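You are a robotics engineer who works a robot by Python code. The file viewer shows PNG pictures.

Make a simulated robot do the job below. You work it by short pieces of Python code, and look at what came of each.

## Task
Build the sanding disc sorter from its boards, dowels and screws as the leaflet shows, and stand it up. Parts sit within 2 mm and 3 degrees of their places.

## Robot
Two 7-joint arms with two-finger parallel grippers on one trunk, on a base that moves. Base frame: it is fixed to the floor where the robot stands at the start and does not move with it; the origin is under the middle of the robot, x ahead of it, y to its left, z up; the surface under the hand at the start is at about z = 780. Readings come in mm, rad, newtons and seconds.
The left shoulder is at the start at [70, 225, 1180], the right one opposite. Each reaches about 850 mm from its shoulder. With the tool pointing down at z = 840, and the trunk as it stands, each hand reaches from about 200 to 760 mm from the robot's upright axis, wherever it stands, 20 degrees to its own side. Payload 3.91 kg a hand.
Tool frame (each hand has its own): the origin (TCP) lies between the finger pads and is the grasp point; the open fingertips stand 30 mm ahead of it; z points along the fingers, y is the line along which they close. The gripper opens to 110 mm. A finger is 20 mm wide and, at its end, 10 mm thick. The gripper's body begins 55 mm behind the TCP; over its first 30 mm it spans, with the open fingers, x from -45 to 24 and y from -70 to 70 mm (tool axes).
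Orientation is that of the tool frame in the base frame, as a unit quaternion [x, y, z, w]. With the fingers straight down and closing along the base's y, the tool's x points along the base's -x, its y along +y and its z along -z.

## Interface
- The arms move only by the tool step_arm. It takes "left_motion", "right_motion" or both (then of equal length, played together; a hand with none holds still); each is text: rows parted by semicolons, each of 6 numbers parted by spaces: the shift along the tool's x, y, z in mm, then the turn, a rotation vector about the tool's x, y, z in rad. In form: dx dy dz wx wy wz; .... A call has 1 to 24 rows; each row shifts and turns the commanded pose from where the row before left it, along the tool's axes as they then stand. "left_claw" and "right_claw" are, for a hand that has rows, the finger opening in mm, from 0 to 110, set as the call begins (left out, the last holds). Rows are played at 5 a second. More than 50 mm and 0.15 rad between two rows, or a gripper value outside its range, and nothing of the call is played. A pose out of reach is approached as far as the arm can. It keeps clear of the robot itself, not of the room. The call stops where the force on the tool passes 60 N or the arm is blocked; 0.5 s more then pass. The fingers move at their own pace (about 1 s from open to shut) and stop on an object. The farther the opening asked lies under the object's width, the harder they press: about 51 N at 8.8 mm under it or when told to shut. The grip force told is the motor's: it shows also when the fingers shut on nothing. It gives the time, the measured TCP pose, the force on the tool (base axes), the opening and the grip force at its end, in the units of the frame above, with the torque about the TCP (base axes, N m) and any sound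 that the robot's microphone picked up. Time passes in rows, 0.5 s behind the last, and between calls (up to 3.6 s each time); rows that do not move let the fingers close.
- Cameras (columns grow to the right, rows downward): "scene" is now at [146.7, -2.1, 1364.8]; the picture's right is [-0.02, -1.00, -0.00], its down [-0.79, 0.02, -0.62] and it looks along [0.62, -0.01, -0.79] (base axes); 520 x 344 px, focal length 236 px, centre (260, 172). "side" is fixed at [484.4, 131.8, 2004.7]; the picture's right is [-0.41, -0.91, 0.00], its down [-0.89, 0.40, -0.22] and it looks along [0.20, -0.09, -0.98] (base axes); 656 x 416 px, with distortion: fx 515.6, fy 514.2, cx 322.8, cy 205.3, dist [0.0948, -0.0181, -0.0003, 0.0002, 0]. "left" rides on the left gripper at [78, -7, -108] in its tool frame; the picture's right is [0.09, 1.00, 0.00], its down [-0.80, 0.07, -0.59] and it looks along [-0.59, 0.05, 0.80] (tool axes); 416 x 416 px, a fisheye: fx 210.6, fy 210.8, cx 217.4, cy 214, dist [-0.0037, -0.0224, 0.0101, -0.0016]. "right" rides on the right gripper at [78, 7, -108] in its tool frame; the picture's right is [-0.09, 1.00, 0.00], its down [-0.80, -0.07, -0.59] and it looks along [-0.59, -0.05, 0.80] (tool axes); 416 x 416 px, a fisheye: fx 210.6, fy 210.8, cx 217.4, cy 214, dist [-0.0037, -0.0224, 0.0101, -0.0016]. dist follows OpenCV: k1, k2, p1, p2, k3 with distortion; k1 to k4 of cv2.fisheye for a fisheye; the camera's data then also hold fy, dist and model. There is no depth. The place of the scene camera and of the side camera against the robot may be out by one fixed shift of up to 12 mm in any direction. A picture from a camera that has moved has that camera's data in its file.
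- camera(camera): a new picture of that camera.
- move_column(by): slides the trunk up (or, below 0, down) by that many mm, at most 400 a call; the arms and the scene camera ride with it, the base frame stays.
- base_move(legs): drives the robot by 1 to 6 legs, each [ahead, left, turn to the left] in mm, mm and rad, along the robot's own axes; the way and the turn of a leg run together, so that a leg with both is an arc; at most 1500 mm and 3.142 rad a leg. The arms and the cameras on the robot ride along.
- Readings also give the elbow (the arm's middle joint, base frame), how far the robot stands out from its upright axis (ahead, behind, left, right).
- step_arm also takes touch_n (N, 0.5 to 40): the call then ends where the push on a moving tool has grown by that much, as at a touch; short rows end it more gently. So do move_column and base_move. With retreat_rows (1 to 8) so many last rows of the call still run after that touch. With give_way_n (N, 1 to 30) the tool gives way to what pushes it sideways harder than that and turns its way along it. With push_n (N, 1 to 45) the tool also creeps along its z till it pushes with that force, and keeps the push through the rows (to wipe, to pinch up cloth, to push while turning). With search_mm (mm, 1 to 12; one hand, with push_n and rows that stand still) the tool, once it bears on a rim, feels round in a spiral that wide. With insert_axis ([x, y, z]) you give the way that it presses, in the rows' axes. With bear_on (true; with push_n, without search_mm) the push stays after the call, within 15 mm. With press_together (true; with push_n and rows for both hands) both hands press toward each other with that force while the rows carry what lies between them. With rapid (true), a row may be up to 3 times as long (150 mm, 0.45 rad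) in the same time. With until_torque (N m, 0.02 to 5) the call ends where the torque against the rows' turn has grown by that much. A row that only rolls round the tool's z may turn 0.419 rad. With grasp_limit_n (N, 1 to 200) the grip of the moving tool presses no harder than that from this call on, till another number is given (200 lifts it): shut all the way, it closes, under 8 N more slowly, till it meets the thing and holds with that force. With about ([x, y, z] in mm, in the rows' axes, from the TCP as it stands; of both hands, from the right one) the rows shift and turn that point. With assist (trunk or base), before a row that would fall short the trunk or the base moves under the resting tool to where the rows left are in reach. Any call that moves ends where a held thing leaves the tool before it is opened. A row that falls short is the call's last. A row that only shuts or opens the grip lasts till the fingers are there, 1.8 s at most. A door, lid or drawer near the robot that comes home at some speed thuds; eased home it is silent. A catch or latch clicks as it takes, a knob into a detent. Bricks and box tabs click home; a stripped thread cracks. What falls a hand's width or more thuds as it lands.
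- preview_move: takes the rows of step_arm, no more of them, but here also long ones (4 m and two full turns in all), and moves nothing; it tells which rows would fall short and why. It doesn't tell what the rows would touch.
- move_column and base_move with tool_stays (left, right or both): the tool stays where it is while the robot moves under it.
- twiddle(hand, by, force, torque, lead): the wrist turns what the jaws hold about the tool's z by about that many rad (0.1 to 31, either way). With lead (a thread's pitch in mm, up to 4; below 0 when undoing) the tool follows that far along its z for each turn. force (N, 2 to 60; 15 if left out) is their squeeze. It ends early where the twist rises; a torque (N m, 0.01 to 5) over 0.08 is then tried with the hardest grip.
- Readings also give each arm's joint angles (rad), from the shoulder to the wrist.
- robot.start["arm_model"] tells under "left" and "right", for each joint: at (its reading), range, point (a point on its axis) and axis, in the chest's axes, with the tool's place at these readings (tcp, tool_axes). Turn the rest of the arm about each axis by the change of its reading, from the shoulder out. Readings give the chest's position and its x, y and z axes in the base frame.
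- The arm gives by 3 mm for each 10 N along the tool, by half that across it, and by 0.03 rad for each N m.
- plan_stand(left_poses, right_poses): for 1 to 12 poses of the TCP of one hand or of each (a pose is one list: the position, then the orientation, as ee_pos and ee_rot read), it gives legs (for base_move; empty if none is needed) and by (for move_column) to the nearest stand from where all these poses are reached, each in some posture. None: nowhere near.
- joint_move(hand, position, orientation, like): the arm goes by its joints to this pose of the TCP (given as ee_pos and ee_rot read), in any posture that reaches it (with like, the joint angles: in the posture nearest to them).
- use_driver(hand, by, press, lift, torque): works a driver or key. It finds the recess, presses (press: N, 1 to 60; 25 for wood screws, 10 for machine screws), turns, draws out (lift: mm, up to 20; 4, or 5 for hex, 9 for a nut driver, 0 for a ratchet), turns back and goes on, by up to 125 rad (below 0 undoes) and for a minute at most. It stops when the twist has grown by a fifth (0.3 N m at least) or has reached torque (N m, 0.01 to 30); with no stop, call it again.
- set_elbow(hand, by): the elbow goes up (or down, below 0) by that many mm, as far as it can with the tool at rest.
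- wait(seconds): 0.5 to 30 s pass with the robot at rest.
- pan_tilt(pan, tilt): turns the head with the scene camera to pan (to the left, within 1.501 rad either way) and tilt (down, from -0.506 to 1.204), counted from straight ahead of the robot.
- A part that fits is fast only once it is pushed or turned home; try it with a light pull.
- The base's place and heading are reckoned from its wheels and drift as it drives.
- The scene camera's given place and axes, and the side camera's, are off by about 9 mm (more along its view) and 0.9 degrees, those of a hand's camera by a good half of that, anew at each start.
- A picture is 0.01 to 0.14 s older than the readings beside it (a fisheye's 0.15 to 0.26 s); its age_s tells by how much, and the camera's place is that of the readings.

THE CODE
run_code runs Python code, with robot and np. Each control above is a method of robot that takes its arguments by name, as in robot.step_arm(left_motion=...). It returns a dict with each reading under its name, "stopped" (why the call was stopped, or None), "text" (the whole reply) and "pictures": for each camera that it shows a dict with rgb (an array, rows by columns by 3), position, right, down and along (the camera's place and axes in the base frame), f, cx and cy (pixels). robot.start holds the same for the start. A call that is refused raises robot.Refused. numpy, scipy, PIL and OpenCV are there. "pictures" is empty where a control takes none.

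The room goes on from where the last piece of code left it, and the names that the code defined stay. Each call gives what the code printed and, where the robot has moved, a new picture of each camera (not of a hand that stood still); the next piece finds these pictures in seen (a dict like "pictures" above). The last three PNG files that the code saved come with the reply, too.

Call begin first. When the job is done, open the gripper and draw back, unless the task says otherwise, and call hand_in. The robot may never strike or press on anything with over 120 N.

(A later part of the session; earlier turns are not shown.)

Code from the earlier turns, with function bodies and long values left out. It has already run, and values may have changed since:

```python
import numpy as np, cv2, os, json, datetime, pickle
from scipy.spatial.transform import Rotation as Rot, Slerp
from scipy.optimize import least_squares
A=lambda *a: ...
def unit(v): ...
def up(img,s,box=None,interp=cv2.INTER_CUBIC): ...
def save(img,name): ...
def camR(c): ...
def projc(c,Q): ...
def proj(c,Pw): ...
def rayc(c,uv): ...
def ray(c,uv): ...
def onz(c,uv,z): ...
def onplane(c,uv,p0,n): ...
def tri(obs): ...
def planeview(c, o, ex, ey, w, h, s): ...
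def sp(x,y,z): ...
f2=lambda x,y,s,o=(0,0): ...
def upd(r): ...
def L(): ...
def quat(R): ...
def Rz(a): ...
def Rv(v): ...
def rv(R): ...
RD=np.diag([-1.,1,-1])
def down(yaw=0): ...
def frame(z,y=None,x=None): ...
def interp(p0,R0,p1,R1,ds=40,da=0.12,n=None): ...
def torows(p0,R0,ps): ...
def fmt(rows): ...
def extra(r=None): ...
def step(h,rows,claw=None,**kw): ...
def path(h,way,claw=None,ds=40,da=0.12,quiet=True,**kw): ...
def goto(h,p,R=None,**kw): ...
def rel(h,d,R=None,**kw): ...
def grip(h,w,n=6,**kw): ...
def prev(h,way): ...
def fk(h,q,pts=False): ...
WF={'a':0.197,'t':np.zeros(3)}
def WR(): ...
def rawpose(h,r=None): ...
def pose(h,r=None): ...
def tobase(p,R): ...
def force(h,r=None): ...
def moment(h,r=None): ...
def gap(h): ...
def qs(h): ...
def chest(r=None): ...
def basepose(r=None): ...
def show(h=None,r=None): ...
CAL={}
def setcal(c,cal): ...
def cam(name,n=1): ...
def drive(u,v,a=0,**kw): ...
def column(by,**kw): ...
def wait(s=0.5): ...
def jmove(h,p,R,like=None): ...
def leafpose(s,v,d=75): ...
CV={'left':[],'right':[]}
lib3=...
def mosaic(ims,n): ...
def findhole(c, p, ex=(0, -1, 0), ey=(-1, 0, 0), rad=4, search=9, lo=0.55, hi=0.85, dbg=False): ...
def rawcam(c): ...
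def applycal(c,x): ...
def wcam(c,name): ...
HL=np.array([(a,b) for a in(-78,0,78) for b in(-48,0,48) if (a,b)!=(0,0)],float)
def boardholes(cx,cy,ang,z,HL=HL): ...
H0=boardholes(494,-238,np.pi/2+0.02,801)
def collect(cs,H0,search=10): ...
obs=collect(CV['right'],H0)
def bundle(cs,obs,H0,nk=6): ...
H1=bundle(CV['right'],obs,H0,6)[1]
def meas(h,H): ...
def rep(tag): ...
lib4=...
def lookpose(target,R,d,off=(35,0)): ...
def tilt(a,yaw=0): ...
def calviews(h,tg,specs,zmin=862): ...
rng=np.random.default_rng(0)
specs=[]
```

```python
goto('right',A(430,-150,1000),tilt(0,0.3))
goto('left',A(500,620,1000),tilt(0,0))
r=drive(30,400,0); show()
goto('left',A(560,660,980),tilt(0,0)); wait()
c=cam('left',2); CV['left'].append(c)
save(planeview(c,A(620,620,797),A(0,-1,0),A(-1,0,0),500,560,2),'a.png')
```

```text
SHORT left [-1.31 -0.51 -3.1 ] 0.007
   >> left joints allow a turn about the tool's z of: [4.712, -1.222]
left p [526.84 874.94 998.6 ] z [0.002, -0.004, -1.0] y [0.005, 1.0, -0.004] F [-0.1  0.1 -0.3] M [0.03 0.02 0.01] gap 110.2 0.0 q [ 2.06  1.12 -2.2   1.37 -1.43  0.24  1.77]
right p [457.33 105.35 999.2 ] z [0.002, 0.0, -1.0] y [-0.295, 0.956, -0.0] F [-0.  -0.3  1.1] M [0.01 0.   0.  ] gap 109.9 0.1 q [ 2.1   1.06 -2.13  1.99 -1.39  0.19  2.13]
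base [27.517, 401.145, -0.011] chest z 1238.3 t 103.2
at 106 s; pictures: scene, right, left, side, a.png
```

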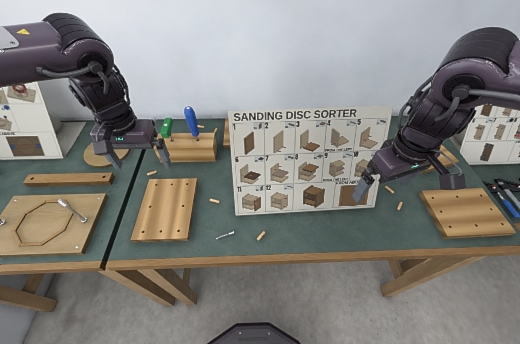

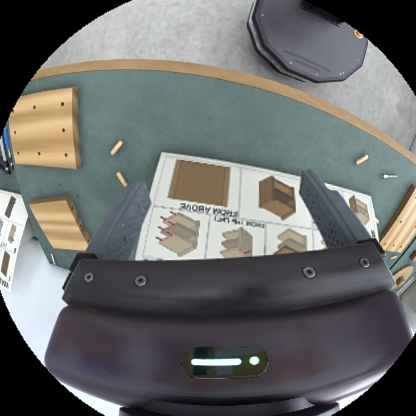

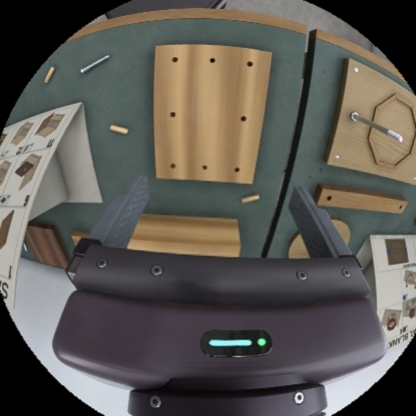

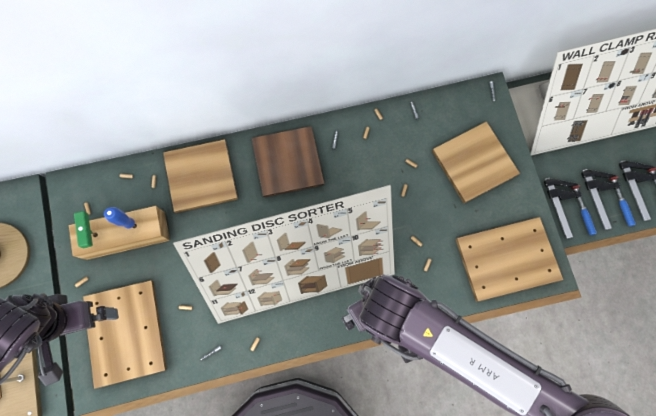

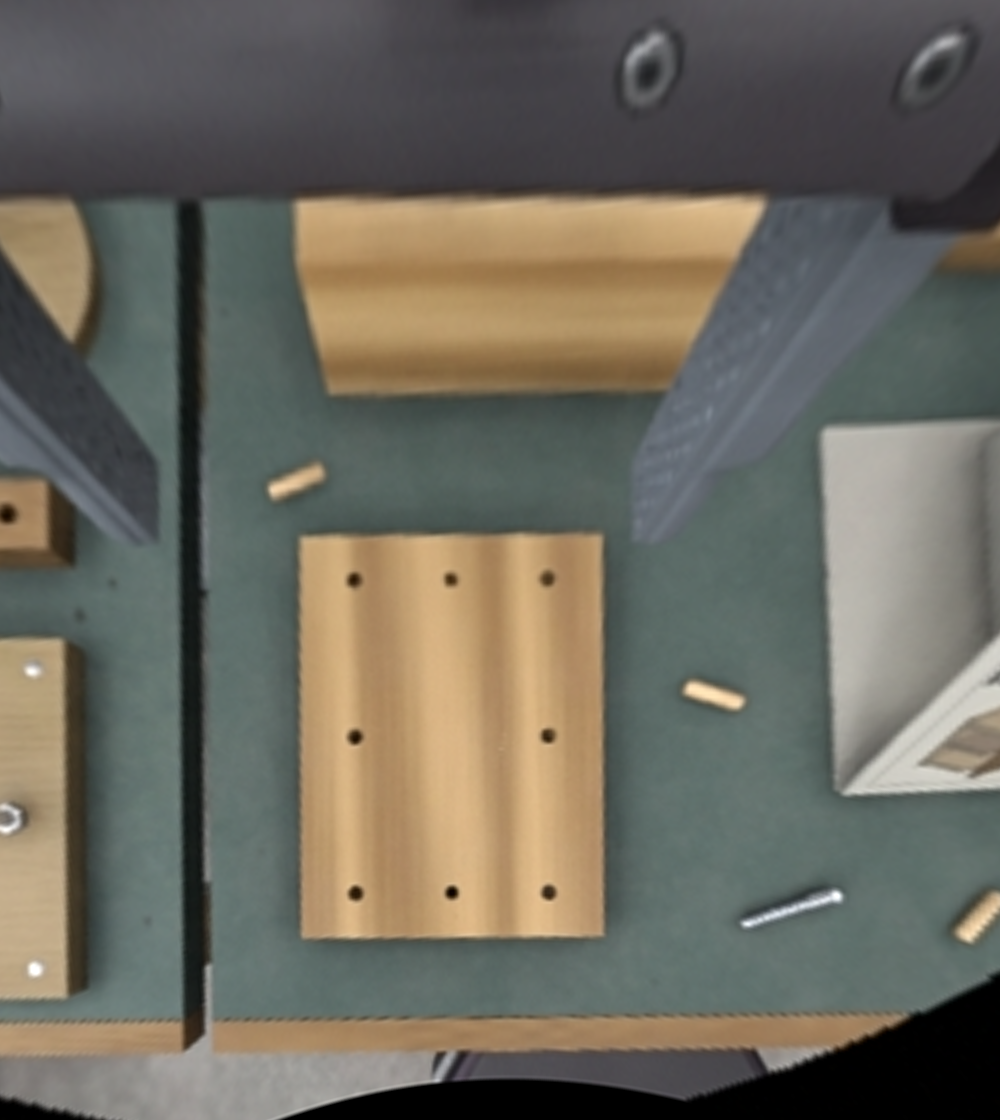

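```python
specs=[]
for yaw in [0.0,-0.4,-0.75,-0.3,0.2,0.6,1.0,1.4,1.8,2.1,2.4,2.0,1.6,1.2,0.8,0.4,0.0,-0.3,0.1,0.5,0.9,0.3,0,-0.2,0.2,0.4,0]:
    specs.append((-yaw,rng.uniform(-0.25,0.25),rng.uniform(-0.1,0.4),rng.uniform(65,150),rng.uniform(20,50),rng.uniform(-20,20)))
CV['left']+=calviews('left',A(531,644,797),specs)
show(); print(len(CV['left']))
HL0=boardholes(531,644,0,797)
ims=[planeview(c,A(531,644,797),A(0,-1,0),A(-1,0,0),190,230,1.1) for c in CV['left']]
save(mosaic(ims,7),'a.png')
```

```text
skip 0.75 -0.07784501059793741 0.11514936597391665 left hand would fall short: row 1 (row 1: joint 5, 7 at its end (1 is at the sho
SHORT left [ 3.14  0.75 -0.77] 0.003
   >> left joints allow a turn about the tool's z of: [4.538, -1.571]
SHORT left [-2.96 -0.91 -0.25] 0.006
   >> left joints allow a turn about the tool's z of: [3.84, -2.443]
left p [512.81 655.04 931.6 ] z [0.373, -0.149, -0.916] y [0.006, 0.987, -0.159] F [ 0.4 -0.2 -1. ] M [0.02 0.   0.  ] gap 110.2 0.0 q [ 1.72  1.22 -1.97  2.05 -0.93 -0.24  2.35]
right p [458.31 103.51 999.6 ] z [0.002, 0.0, -1.0] y [-0.295, 0.956, -0.0] F [0.2 0.4 0.7] M [-0.02  0.04  0.01] gap 109.9 0.2 q [ 2.1   1.06 -2.13  1.99 -1.38  0.18  2.13]
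base [27.517, 401.145, -0.011] chest z 1241.6 t 155.1
27
at 155 s; pictures: scene, left, side, a.png
```

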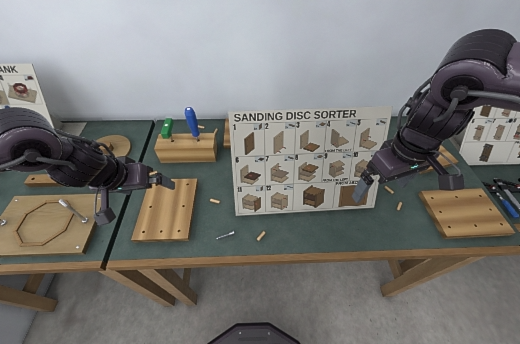

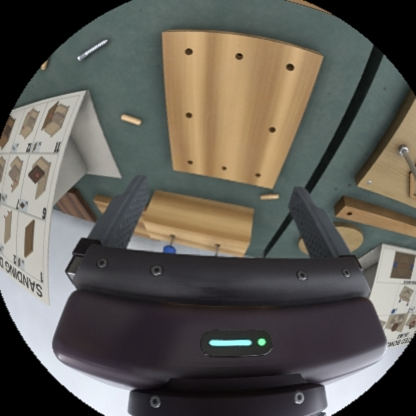

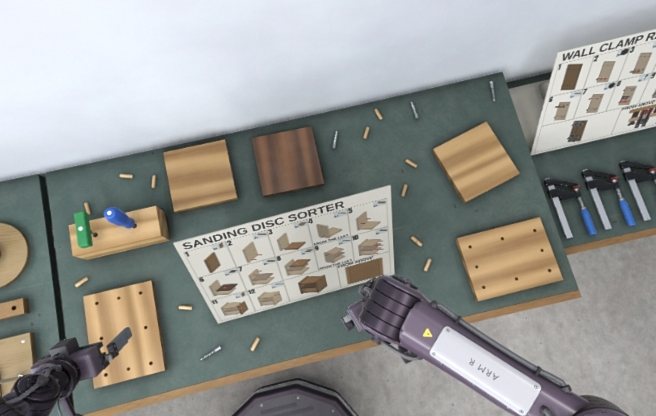

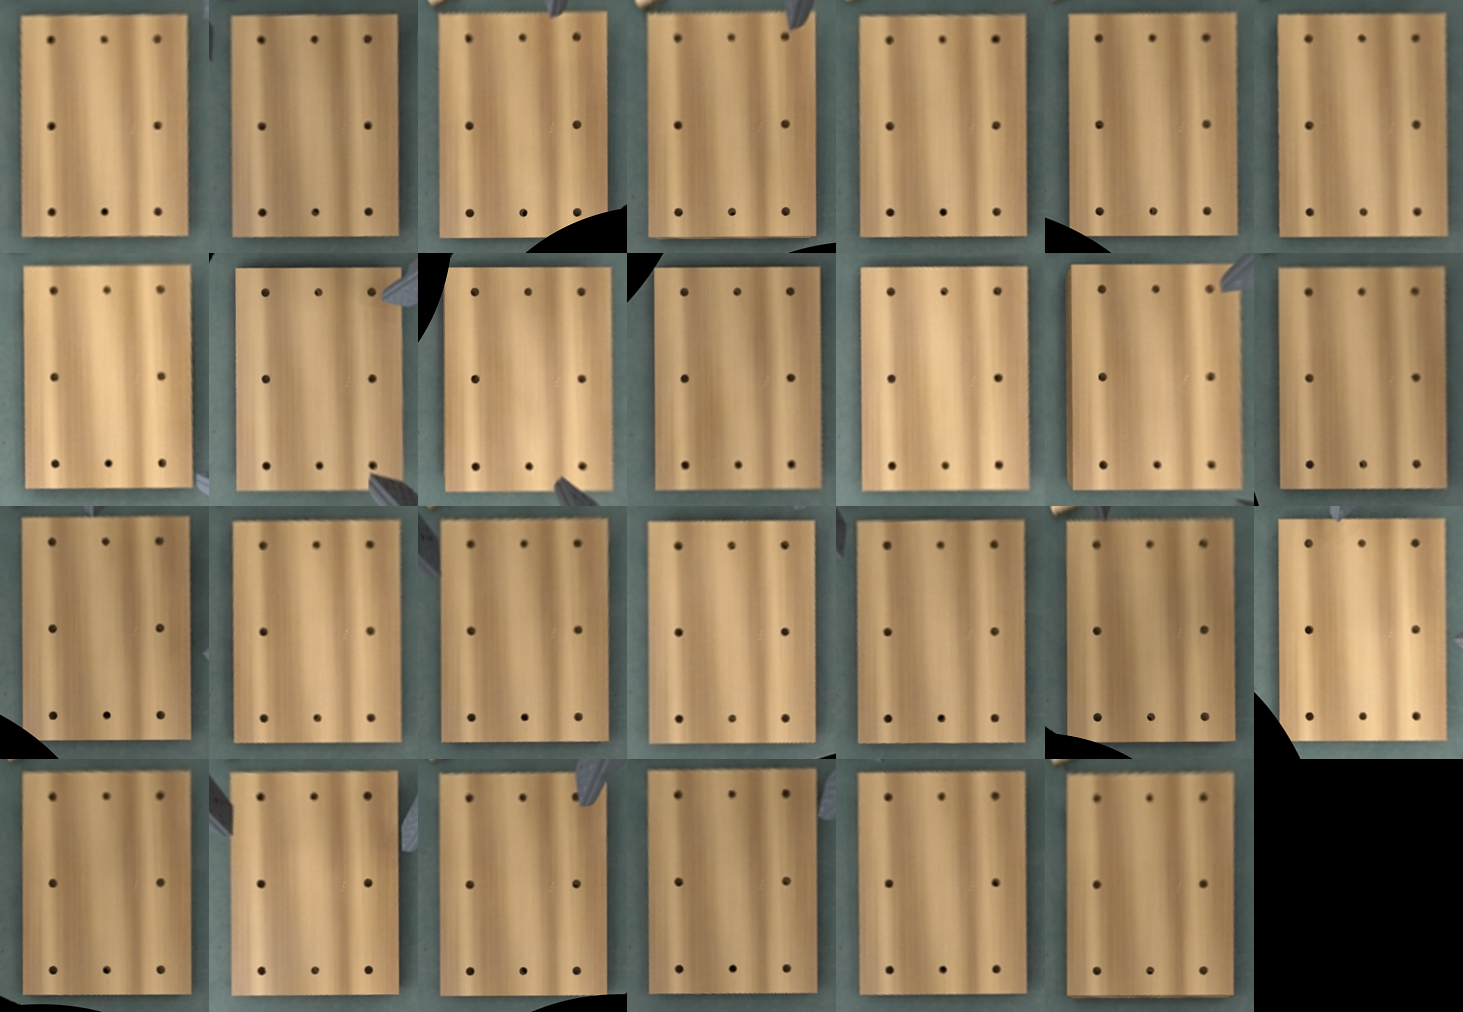

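```python
from scipy.sparse import lil_matrix
NOM={}
for h in('left','right'):
    ps=[];Rs=[]
    for c in CV[h]:
        p,R=c['tcp']; pc,Rc=rawcam(c); ps.append(R.T@(pc-p)); Rs.append(R.T@Rc)
    Rm=Rot.from_matrix(Rs).mean().as_matrix(); NOM[h]=(np.mean(ps,0),Rm)
    print(h,np.mean(ps,0),np.std(ps,0),np.round(np.std([rv(Rm.T@x) for x in Rs],0),4).tolist())
def toolest(c,h):
    p,R=c['tcp']; pc,Rc=rawcam(c); R2=Rc@NOM[h][1].T
    Rm=R@Rv(0.5*rv(R.T@R2)); p2=pc-Rm@NOM[h][0]
    return p*0.75+p2*0.25,Rm
def handeye(h,b0,x0,intr=False,fixscale=False):
    cs=[applycal(c,x0) for c in CV[h]]; H0=boardholes(*b0)
    obs=[]
    for k,c in enumerate(cs):
        for j,p in enumerate(H0):
            f=findhole(c,p,search=6)
            if f and f['rough']<0.05 and 3<f['r']<5 and f['col'][0]>f['col'][2]*1.2: obs.append((k,j,f['uv']))
    K=np.array([o[0] for o in obs]);J=np.array([o[1] for o in obs]);UV=np.array([o[2] for o in obs])
    T=[toolest(c,h) for c in cs]; Tp=np.array([t[0] for t in T]); TR=np.array([t[1] for t in T]); n=len(cs)
    c0=dict(cs[0])
    def res(x):
        pc=NOM[h][0]+x[:3]; Rc=NOM[h][1]@Rv(x[3:6])
        sc=(1+x[12:14]) if not fixscale else np.ones(2)
        H=np.c_[HL*sc,np.zeros(8)]@(Rz(b0[2])@Rv(x[9:12])).T+A(b0[0],b0[1],b0[3])+x[6:9]
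        d=x[17:].reshape(n,6); R=TR@Rot.from_rotvec(d[:,3:]).as_matrix(); p=Tp+d[:,:3]
        Q=(np.einsum('nji,nj->ni',R[K],H[J]-p[K])-pc)@Rc
        f,fy,cx,cy=c0['rawk']; cc=dict(c0)
        if intr: cc.update(f=f*(1+x[14]),fy=fy*(1+x[14]),cx=cx+x[15],cy=cy+x[16])
        e=(projc(cc,Q)-UV)/0.12
        return np.r_[e.ravel(),(d[:,:3]/0.5).ravel(),(d[:,3:]/0.0012).ravel(),x[12:17]*1e-3]
    s=least_squares(res,np.zeros(17+6*n),x_scale=np.r_[[1]*3,[.005]*3,[1]*3,[.005]*3,.005,.005,.005,1,1,np.tile([1,1,1,.005,.005,.005],n)],loss='soft_l1',f_scale=2)
    x=s.x; d=x[17:].reshape(n,6); e=res(x)[:2*len(obs)]*0.12
    print(h,'n',len(obs),'pix',e.std().round(3),'cam',x[:3],np.round(x[3:6],4).tolist(),'board',x[6:9]+A(b0[0],b0[1],b0[3]),np.round(x[9:12],4).tolist(),'spacing',A(156,96)*(1+x[12:14]),'intr',np.round(x[14:17],4).tolist(),'pose sd',d[:,:3].std(0),np.round(d[:,3:].std(0),4).tolist())
    return x
xr=handeye('right',(492,-243,np.pi/2+0.02,797),CAL['right'])
xr2=handeye('right',(492,-243,np.pi/2+0.02,797),CAL['right'],intr=True)
xr3=handeye('right',(492,-243,np.pi/2+0.02,797),CAL['right'],fixscale=True)
xl=handeye('left',(531,644,0,797),np.zeros(6))
xl2=handeye('left',(531,644,0,797),np.zeros(6),intr=True)
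xl3=handeye('left',(531,644,0,797),np.zeros(6),fixscale=True)
```

```text
left [  77.26   -6.89 -108.3 ] [0.81 1.09 0.93] [0.0017, 0.0015, 0.0014]
right [  77.95    6.91 -108.38] [0.81 0.85 0.97] [0.0015, 0.0014, 0.0014]
right n 268 pix 0.064 cam [-4.83 -3.96  8.67] [-0.0114, -0.004, -0.0042] board [ 492.8  -243.59  797.65] [0.0003, -0.0003, 0.0044] spacing [156.39  96.2 ] intr [-0.0, 0.0, -0.0] pose sd [0.61 0.5  0.48] [0.0004, 0.0004, 0.0007]
right n 268 pix 0.051 cam [-5.16 -3.48  8.3 ] [-0.0158, 0.0003, -0.0033] board [ 492.8  -243.59  797.71] [0.0004, -0.0, 0.0036] spacing [155.9   95.91] intr [0.0036, 1.3903, 1.5234] pose sd [0.6  0.52 0.49] [0.0004, 0.0004, 0.0007]
right n 268 pix 0.064 cam [-4.94 -4.01  9.22] [-0.0114, -0.0038, -0.0042] board [ 492.8  -243.57  797.62] [0.0006, -0.0005, 0.0045] spacing [156.  96.] intr [-0.0, 0.0, 0.0] pose sd [0.61 0.51 0.48] [0.0004, 0.0004, 0.0007]
left n 215 pix 0.067 cam [ 1.64 -2.39  1.63] [-0.0022, -0.0016, 0.0106] board [531.23 641.8  797.37] [-0.0009, -0.0009, -0.0035] spacing [156.14  96.11] intr [0.0, 0.0, 0.0] pose sd [0.56 0.47 0.51] [0.0003, 0.0004, 0.0008]
left n 215 pix 0.054 cam [ 1.65 -1.78  1.31] [-0.0064, 0.0041, 0.0108] board [531.2  641.78 797.29] [-0.0011, -0.0003, -0.0034] spacing [155.49  95.67] intr [0.0054, 1.6936, 1.4613] pose sd [0.53 0.47 0.5 ] [0.0004, 0.0004, 0.0007]
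left n 215 pix 0.067 cam [ 1.61 -2.36  1.84] [-0.0022, -0.0017, 0.0105] board [531.22 641.8  797.37] [-0.001, -0.0007, -0.0034] spacing [156.  96.] intr [0.0, 0.0, 0.0] pose sd [0.55 0.47 0.5 ] [0.0003, 0.0004, 0.0008]
at 155 s; pictures: none, as the robot has not moved
```

```python
xr=handeye('right',(492,-243,np.pi/2+0.02,797),CAL['right'],intr=True,fixscale=True)
xl=handeye('left',(531,644,0,797),np.zeros(6),intr=True,fixscale=True)
HE={}
for h,x in(('left',xl),('right',xr)):
    HE[h]=dict(p=NOM[h][0]+x[:3],R=NOM[h][1]@Rv(x[3:6]),f=210.6*(1+x[14]),fy=210.8*(1+x[14]),cx=217.4+x[15],cy=214+x[16])
print(HE)
pickle.dump((HE,NOM),open('he.pkl','wb'))
lib5=r'''
def toolest(c,h):
    p,R=c['tcp']; pc,Rc=rawcam(c); R2=Rc@NOM[h][1].T
    Rm=R@Rv(0.4*rv(R.T@R2)); p2=pc-Rm@NOM[h][0]
    return p*0.77+p2*0.23,Rm
def mount(c,T):
    c=dict(c); e=HE[c['name']]; p,R=T; c['T']=(p.copy(),R.copy())
    c['position']=p+R@e['p']; M=R@e['R']; c['right'],c['down'],c['along']=M[:,0],M[:,1],M[:,2]
    for k in('f','fy','cx','cy'): c[k]=e[k]
    return c
def toolcam(c): return mount(c,(np.zeros(3),np.eye(3)))
def wcam(c,name):
    c=dict(c); c['name']=name
    c['position']=WR()@c['position']+WF['t']
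    for k in('right','down','along'): c[k]=WR()@c[k]
    c['chest']=chest(); c['basepose']=basepose(); c['raw']=(c['position'].copy(),camR(c))
    if name in('left','right'):
        c['tcp']=pose(name); c['gap']=gap(name); c['q']=qs(name)
        c=mount(c,toolest(c,name))
    elif name in CAL: c=applycal(c,CAL[name])
    return c
def draw(c,pts,s=3,box=None,col=(255,0,0),lines=None,img=None):
    box=box or (0,0,c['rgb'].shape[1],c['rgb'].shape[0]); box=[int(b) for b in box]; box[0]=max(box[0],0); box[1]=max(box[1],0)
    im=up(c['rgb'],s,box) if img is None else img
    f=lambda P_:((proj(c,P_)+0.5-A(box[0],box[1]))*s-0.5)
    for p in (pts if pts is not None else []):
        x,y=f(A(p)); cv2.drawMarker(im,(int(round(x)),int(round(y))),col,cv2.MARKER_CROSS,9,1)
    for a,b in (lines or []):
        q=f(A(a)+np.linspace(0,1,12)[:,None]*(A(b)-A(a))); cv2.polylines(im,[(q*16).round().astype(np.int32)],False,col,1,cv2.LINE_AA,4)
    return im
def boxlines(c0,R,hs):
    V=np.array([[x,y,z] for x in(-1,1) for y in(-1,1) for z in(-1,1)],float); W=A(c0)+(V*A(hs))@R.T
    return [(W[i],W[j]) for i in range(8) for j in range(i+1,8) if np.abs(V[i]-V[j]).sum()==2]
'''
exec(lib5)
goto('left',A(470,600,960),tilt(0,0))
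def fingerlines(g):
    ls=[]
    for s in(-1,1): ls+=boxlines(A(0,s*(g/2+5),0),np.eye(3),(10,5,30))
    return ls
ims=[]
for g in(110,40,0):
    upd(robot.step_arm(left_motion=fmt([np.zeros(6)]*7),right_motion=fmt([np.zeros(6)]*7),left_claw=g,right_claw=g))
    print(gap('left'),gap('right'))
    for h in('left','right'):
        c=toolcam(cam(h)); ims.append(draw(c,[A(0,0,0)],3,(80,140,350,280),lines=fingerlines(gap(h))))
save(mosaic(ims,2),'a.png')
```

```text
right n 268 pix 0.051 cam [-5.1  -3.51  8.09] [-0.0158, 0.0004, -0.0033] board [ 492.8  -243.59  797.7 ] [0.0007, -0.0001, 0.0037] spacing [156.  96.] intr [0.0039, 1.3683, 1.5591] pose sd [0.6  0.52 0.5 ] [0.0004, 0.0004, 0.0007]
left n 215 pix 0.054 cam [ 1.75 -1.81  0.72] [-0.0061, 0.0041, 0.0109] board [531.21 641.78 797.29] [-0.0009, -0.0004, -0.0035] spacing [156.  96.] intr [0.0048, 1.6921, 1.3676] pose sd [0.54 0.46 0.52] [0.0004, 0.0003, 0.0007]
{'left': {'p': array([  79.01,   -8.71, -107.58]), 'R': array([[ 0.08, -0.8 , -0.6 ],
       [ 1.  ,  0.06,  0.06],
       [-0.01, -0.6 ,  0.8 ]]), 'f': np.float64(211.61879478433139), 'fy': np.float64(211.81976230074577), 'cx': np.float64(219.09209954133914), 'cy': np.float64(215.36757008102157)}, 'right': {'p': array([  72.84,    3.4 , -100.3 ]), 'R': array([[-0.09, -0.79, -0.6 ],
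       [ 1.  , -0.07, -0.05],
       [ 0.  , -0.61,  0.79]]), 'f': np.float64(211.41107153264636), 'fy': np.float64(211.61184178101547), 'cx': np.float64(218.76827223376787), 'cy': np.float64(215.55913966311374)}}
110.2 109.9
39.8 40.0
0.0 0.0
at 164 s; pictures: scene, right, left, side, a.png
```

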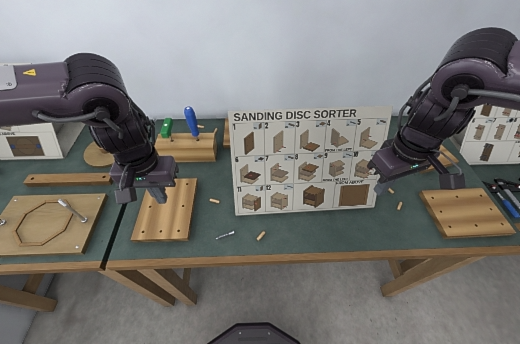

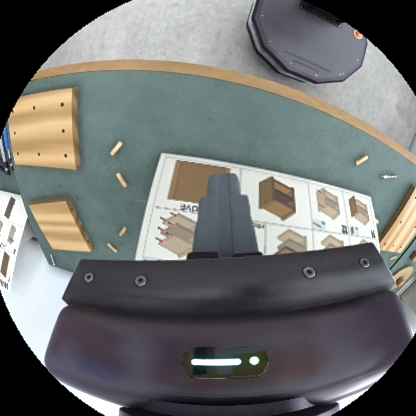

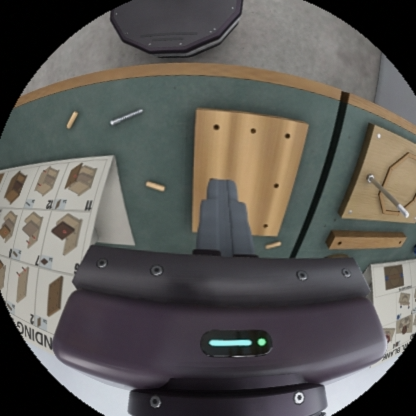

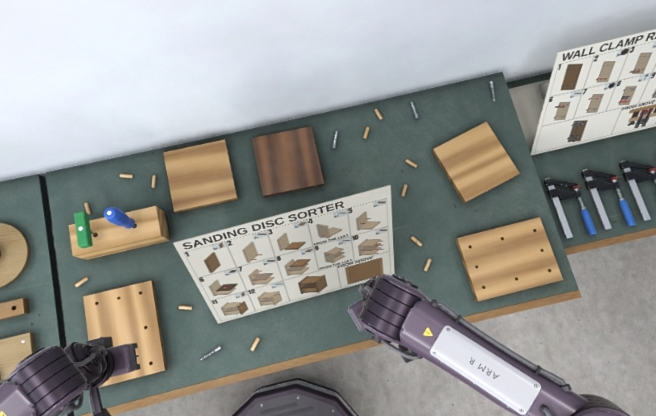

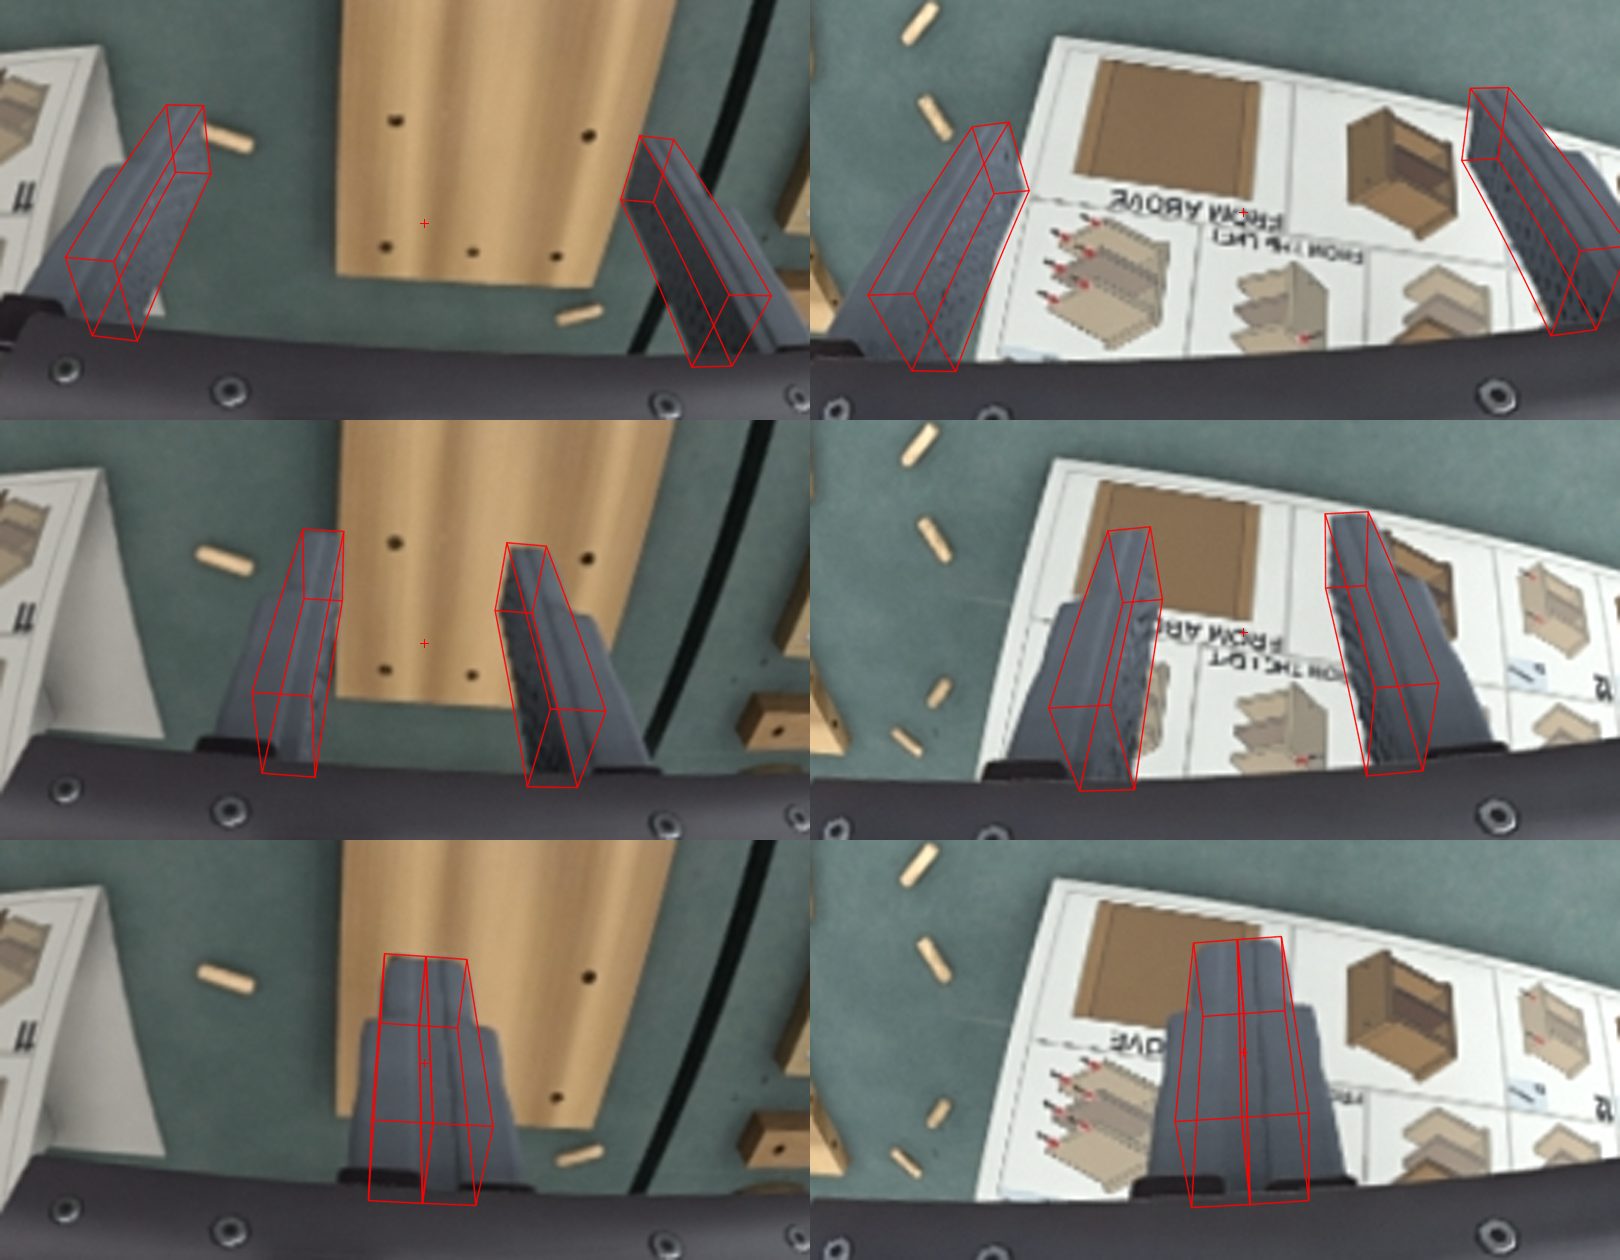

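```python
goto('left',A(440,540,850),tilt(0,0))
for i in range(2):
    r=goto('left',A(440,540,800),ds=5,touch_n=3); show('left'); print(r['text'] if i==0 else '')
    rel('left',(0,0,15))
goto('left',A(500,490,835),tilt(0,0),claw=80); wait()
c=cam('left',3); save(planeview(c,A(445,450,785),A(0,-1,0),A(-1,0,0),170,100,8),'a.png'); c1=c
```

```text
STOPPED stopped in row 10 (left hand): the force on the tool changed by as much as was asked; the commanded pose now lies on the row's line, as far along as the tool got
   >> left joints allow a turn about the tool's z of: [5.934, -0.349] | stopped in row 10 (left hand): the force on the tool changed by as much as was asked; the commanded pose now lies on the row's line, as far along as the tool got
left p [439.28 542.17 810.2 ] z [0.0, 0.0, -1.0] y [-0.001, 1.0, 0.0] F [ 0.4 -0.1 -0.2] M [ 0.05 -0.01 -0.02] gap 0.0 38.9 q [ 1.49  0.61 -2.05  1.81 -1.07 -0.18  2.75]
STOPPED stopped in row 10 (left hand): the force on the tool changed by as much as was asked; the commanded pose now lies on the row's line, as far along as the tool got
t: 167.5
left_ee_pos: [536.9, 445.7, 810.2]
left_ee_rot: [0.098, 0.995, 0.0, 0.0]
left_contact_force: [0.4, -0.2, -0.2]
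left_moment: [0.05, -0.02, -0.02]
left_finger_gap: 0.0
left_finger_force: 38.9
left_joint angles: [1.492, 0.611, -2.053, 1.806, -1.068, -0.182, 2.745]
left_elbow: [504.0, 694.9, 1212.5]
right_ee_pos: [469.2, 13.0, 997.6]
right_ee_rot: [-0.054, 0.999, 0.001, -0.001]
right_contact_force: [-0.4, 0.5, -0.9]
right_moment: [-0.01, 0.03, 0.02]
right_finger_gap: 0.0
right_finger_force: 39.2
right_joint angles: [2.091, 1.058, -2.135, 1.983, -1.377, 0.185, 2.131]
right_elbow: [218.4, -123.9, 1312.1]
left joints allow a turn about the tool's z of: [5.934, -0.349]
trunk travel left (down, up): [-738.0, 202.0]
robot x, y, heading: [105.5, 388.0, -0.208]
stands out: [486.0, 265.0, 458.0, 556.0]
chest position: [110.9, 386.2, 1241.7]
chest axes: [[0.9787, -0.2053, -0.0043], [0.2053, 0.9787, 0.0007], [0.0041, -0.0015, 1.0]]
head pan, tilt: [-0.021, 0.901]
stopped in row 10 (left hand): the force on the tool changed by as much as was asked; the commanded pose now lies on the row's line, as far along as the tool got
STOPPED stopped in row 6 (left hand): the force on the tool changed by as much as was asked; the commanded pose now lies on the row's line, as far along as the tool got
   >> left joints allow a turn about the tool's z of: [5.934, -0.349] | stopped in row 6 (left hand): the force on the tool changed by as much as was asked; the commanded pose now lies on the row's line, as far along as the tool got
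left p [438.83 539.83 810.  ] z [0.0, 0.0, -1.0] y [-0.001, 1.0, 0.0] F [ 0.3 -0.3 -0.7] M [ 0.01  0.01 -0.01] gap 0.0 39.0 q [ 1.48  0.61 -2.04  1.8  -1.08 -0.19  2.75]
STOPPED stopped in row 6 (left hand): the force on the tool changed by as much as was asked; the commanded pose now lies on the row's line, as far along as the tool got
at 172 s; pictures: scene, left, side, a.png
```

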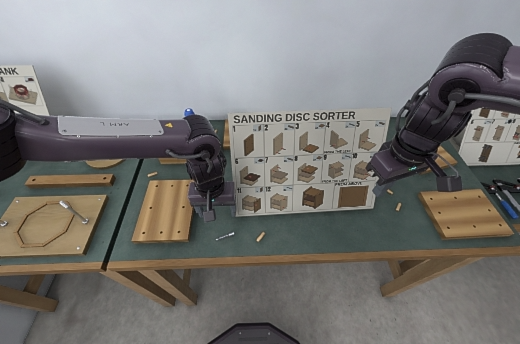

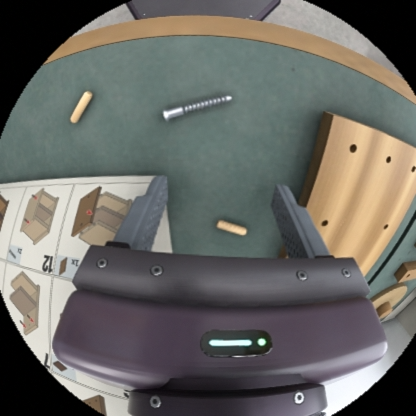

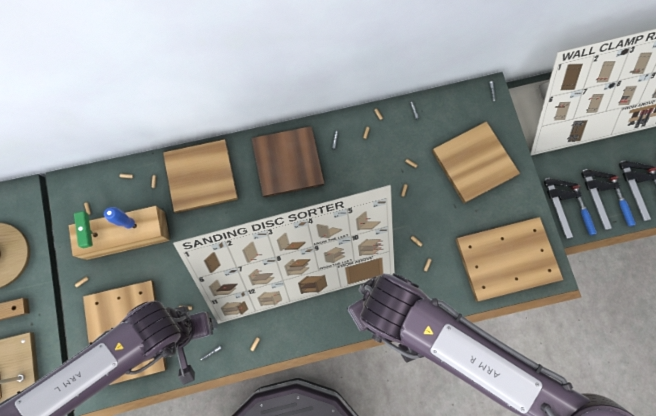

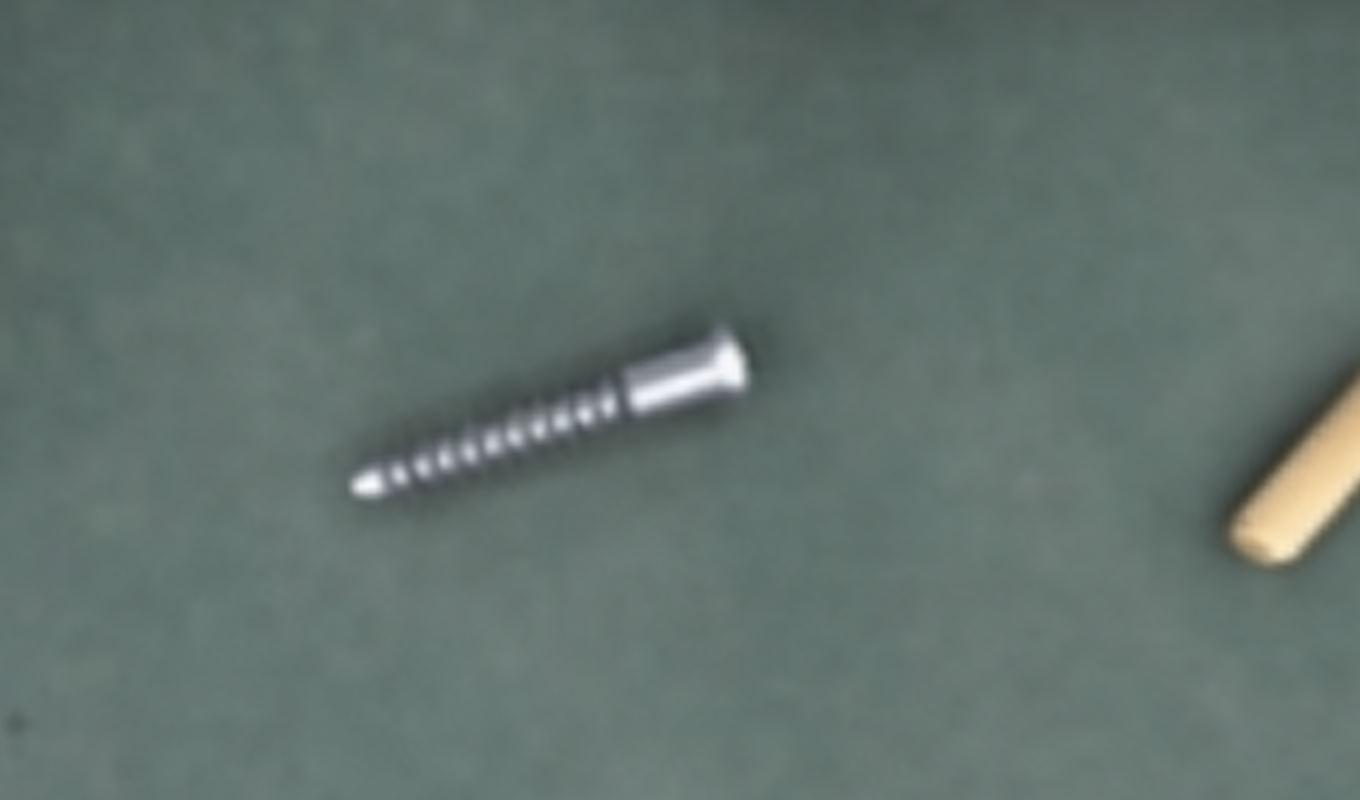

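```python
path('left',[(A(460,520,900),None),(A(480,600,1080),tilt(0.3))],claw=110)
SV=[]
column(120)
goto('left',A(640,640,1120),tilt(0.5)); wait(); SV.append(cam('left',2)); show()
goto('left',A(740,560,1120),tilt(0.3)); wait(); SV.append(cam('left',2)); show('left')
save(up(SV[0]['rgb'][::-1,::-1],3,(0,130,416,416)),'a.png')
save(up(SV[1]['rgb'][::-1,::-1],3,(0,130,416,416)),'b.png')
```

```text
left p [ 639.37  637.07 1121.3 ] z [0.477, 0.0, -0.879] y [0.001, 1.0, 0.001] F [-0.   0.7  0.8] M [0.   0.05 0.02] gap 110.1 0.0 q [ 1.96  0.81 -2.11  1.7  -0.97 -0.16  2.44]
right p [ 458.66  104.8  1119.8 ] z [-0.002, 0.001, -1.0] y [-0.298, 0.954, 0.002] F [-1.   0.4  0.9] M [-0.02  0.01  0.02] gap 0.0 38.3 q [ 2.11  1.06 -2.14  1.99 -1.38  0.19  2.13]
base [27.517, 401.145, -0.011] chest z 1359.6 t 178.6
SHORT left [-1.83 -0.5   2.6 ] 0.007
   >> left joints allow a turn about the tool's z of: [5.585, -1.047]
left p [ 738.34  559.64 1122.7 ] z [0.302, -0.002, -0.953] y [0.0, 1.0, -0.002] F [-0.1  0.4 -0.2] M [-0.01  0.01 -0.02] gap 110.1 0.1 q [ 1.8   0.24 -2.09  0.88 -1.09  0.27  2.3 ]
at 181 s; pictures: scene, right, left, side, a.png, b.png
```

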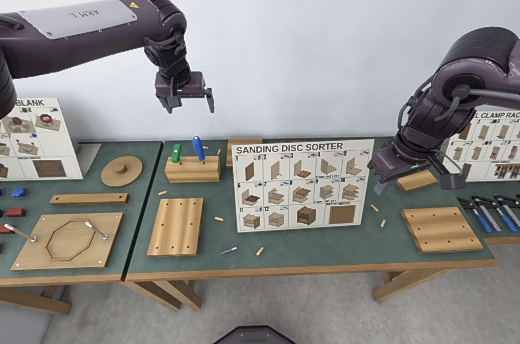

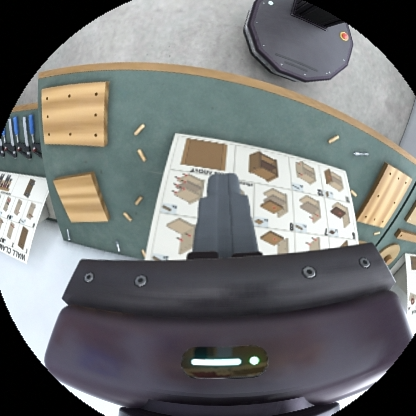

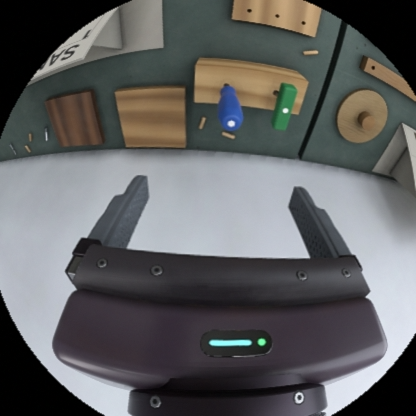

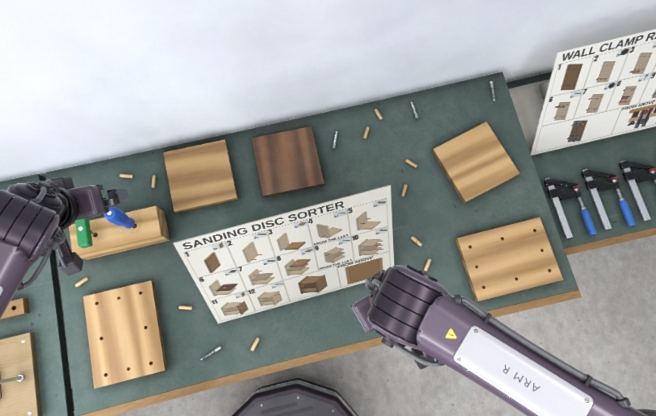

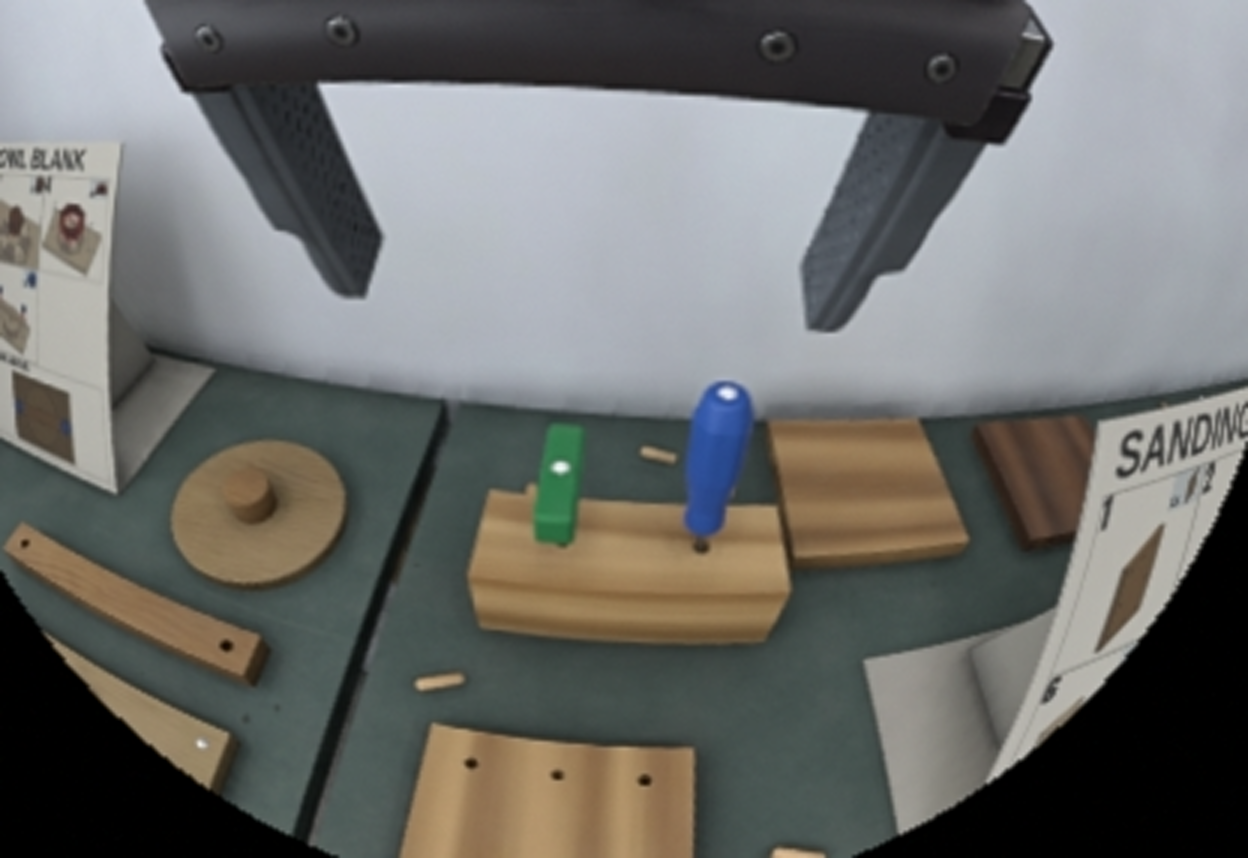

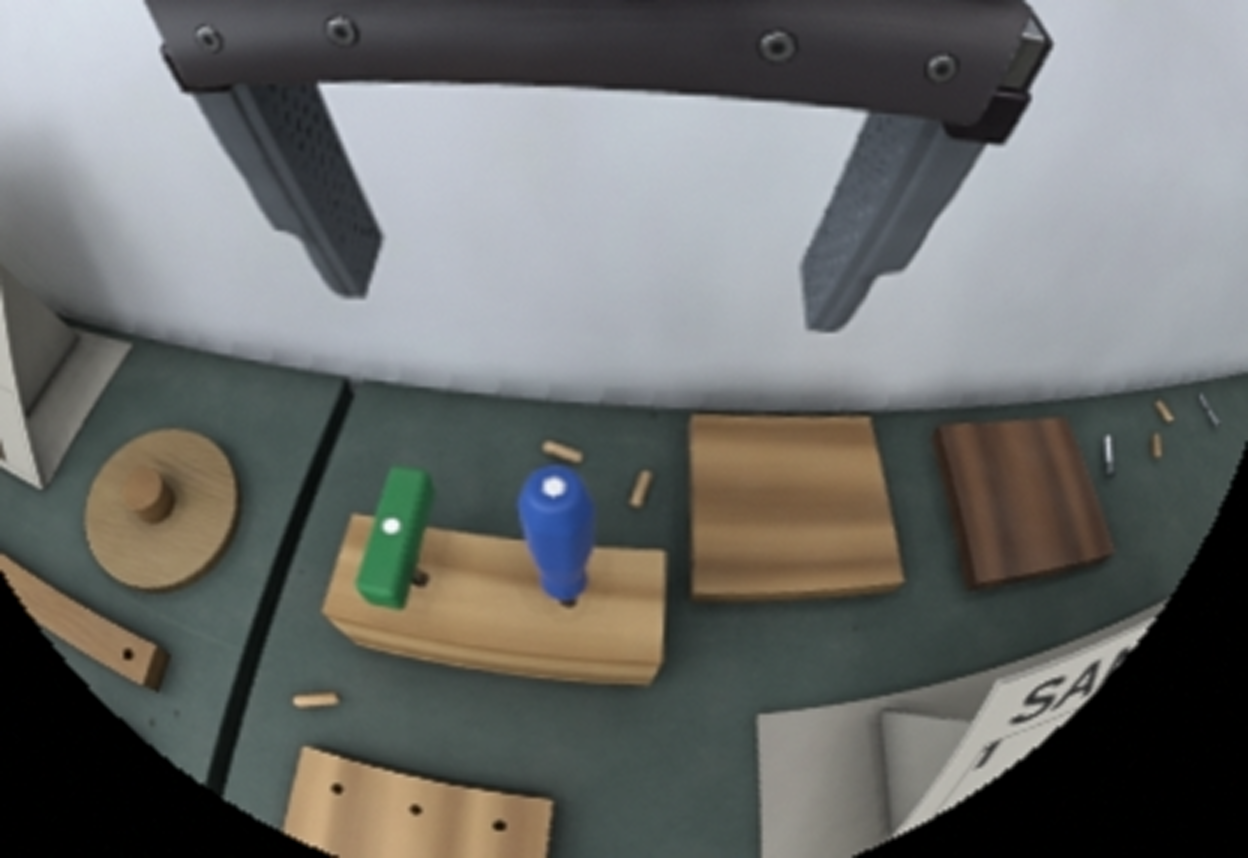

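```python
def rp(x,y,s=3): return A(415-((x+.5)/s-.5),415-130-((y+.5)/s-.5))
print('blue top',tri([(SV[0],rp(728,393)),(SV[1],rp(554,487))]))
print('green top',tri([(SV[0],rp(561,467)),(SV[1],rp(391,526))]))
print('blue hole',tri([(SV[0],rp(701,547)),(SV[1],rp(569,600))]))
print('block fr top',tri([(SV[0],rp(790,587)),(SV[1],rp(662,664))]))
print('block br top',tri([(SV[0],rp(778,507)),(SV[1],rp(665,550))]))
print('block bl top',tri([(SV[0],rp(488,491)),(SV[1],rp(353,515))]))
print('leaf foot back',tri([(SV[0],rp(864,660)),(SV[1],rp(757,715))]))
print('leaf top left',tri([(SV[0],rp(1099,421)),(SV[1],rp(996,679))]))
print('wall',onz(SV[1],rp(600,405),780),onz(SV[1],rp(350,379),780))
goto('left',A(815,640,1060),tilt(0.0)); wait(); SV.append(cam('left',3)); show('left')
save(planeview(SV[-1],A(770,640,950),A(0,-1,0),A(-1,0,0),180,130,7),'a.png')
```

```text
blue top (array([757.03, 571.8 , 973.81]), [0.014805218665214549, 0.018501246713973813])
green top (array([754.54, 653.76, 915.11]), [0.009611399249061186, 0.010767258478715616])
blue hole (array([752.07, 566.89, 847.77]), [0.3120379680244253, 0.34985222239008423])
block fr top (array([714.5 , 515.95, 856.11]), [0.9667154923916635, 1.0923185137306766])
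block br top (array([789.28, 512.78, 843.94]), [0.2964849584287045, 0.34120107165546976])
block bl top (array([787.13, 705.29, 846.08]), [0.2963827770843822, 0.3175534859842609])
leaf foot back (array([694.13, 445.38, 779.27]), [0.17009098876464354, 0.185556253388608])
leaf top left (array([ 653.85,  444.41, 1042.19]), [0.3211133205966143, 0.45072057096904106])
wall [945.62 560.73 780.  ] [943.74 778.27 780.  ]
SHORT left [-29.77 -32.25  23.7 ] 0.129
   >> left hand out of reach, approached as far as the arm can: row 3 (row 3: joint 4 at its end (1 is at the shoulder); short by 23.0 mm and 0.052 rad) | left joints allow a turn about the tool's z of: [3.142, -3.142]
left p [ 784.9   607.88 1085.1 ] z [0.128, -0.002, -0.992] y [0.004, 1.0, -0.001] F [-0.1  0.1  0.5] M [0.01 0.01 0.  ] gap 110.1 0.1 q [ 1.44 -0.   -0.02  0.02 -0.09 -1.32  0.1 ]
at 186 s; pictures: scene, left, side, a.png
```

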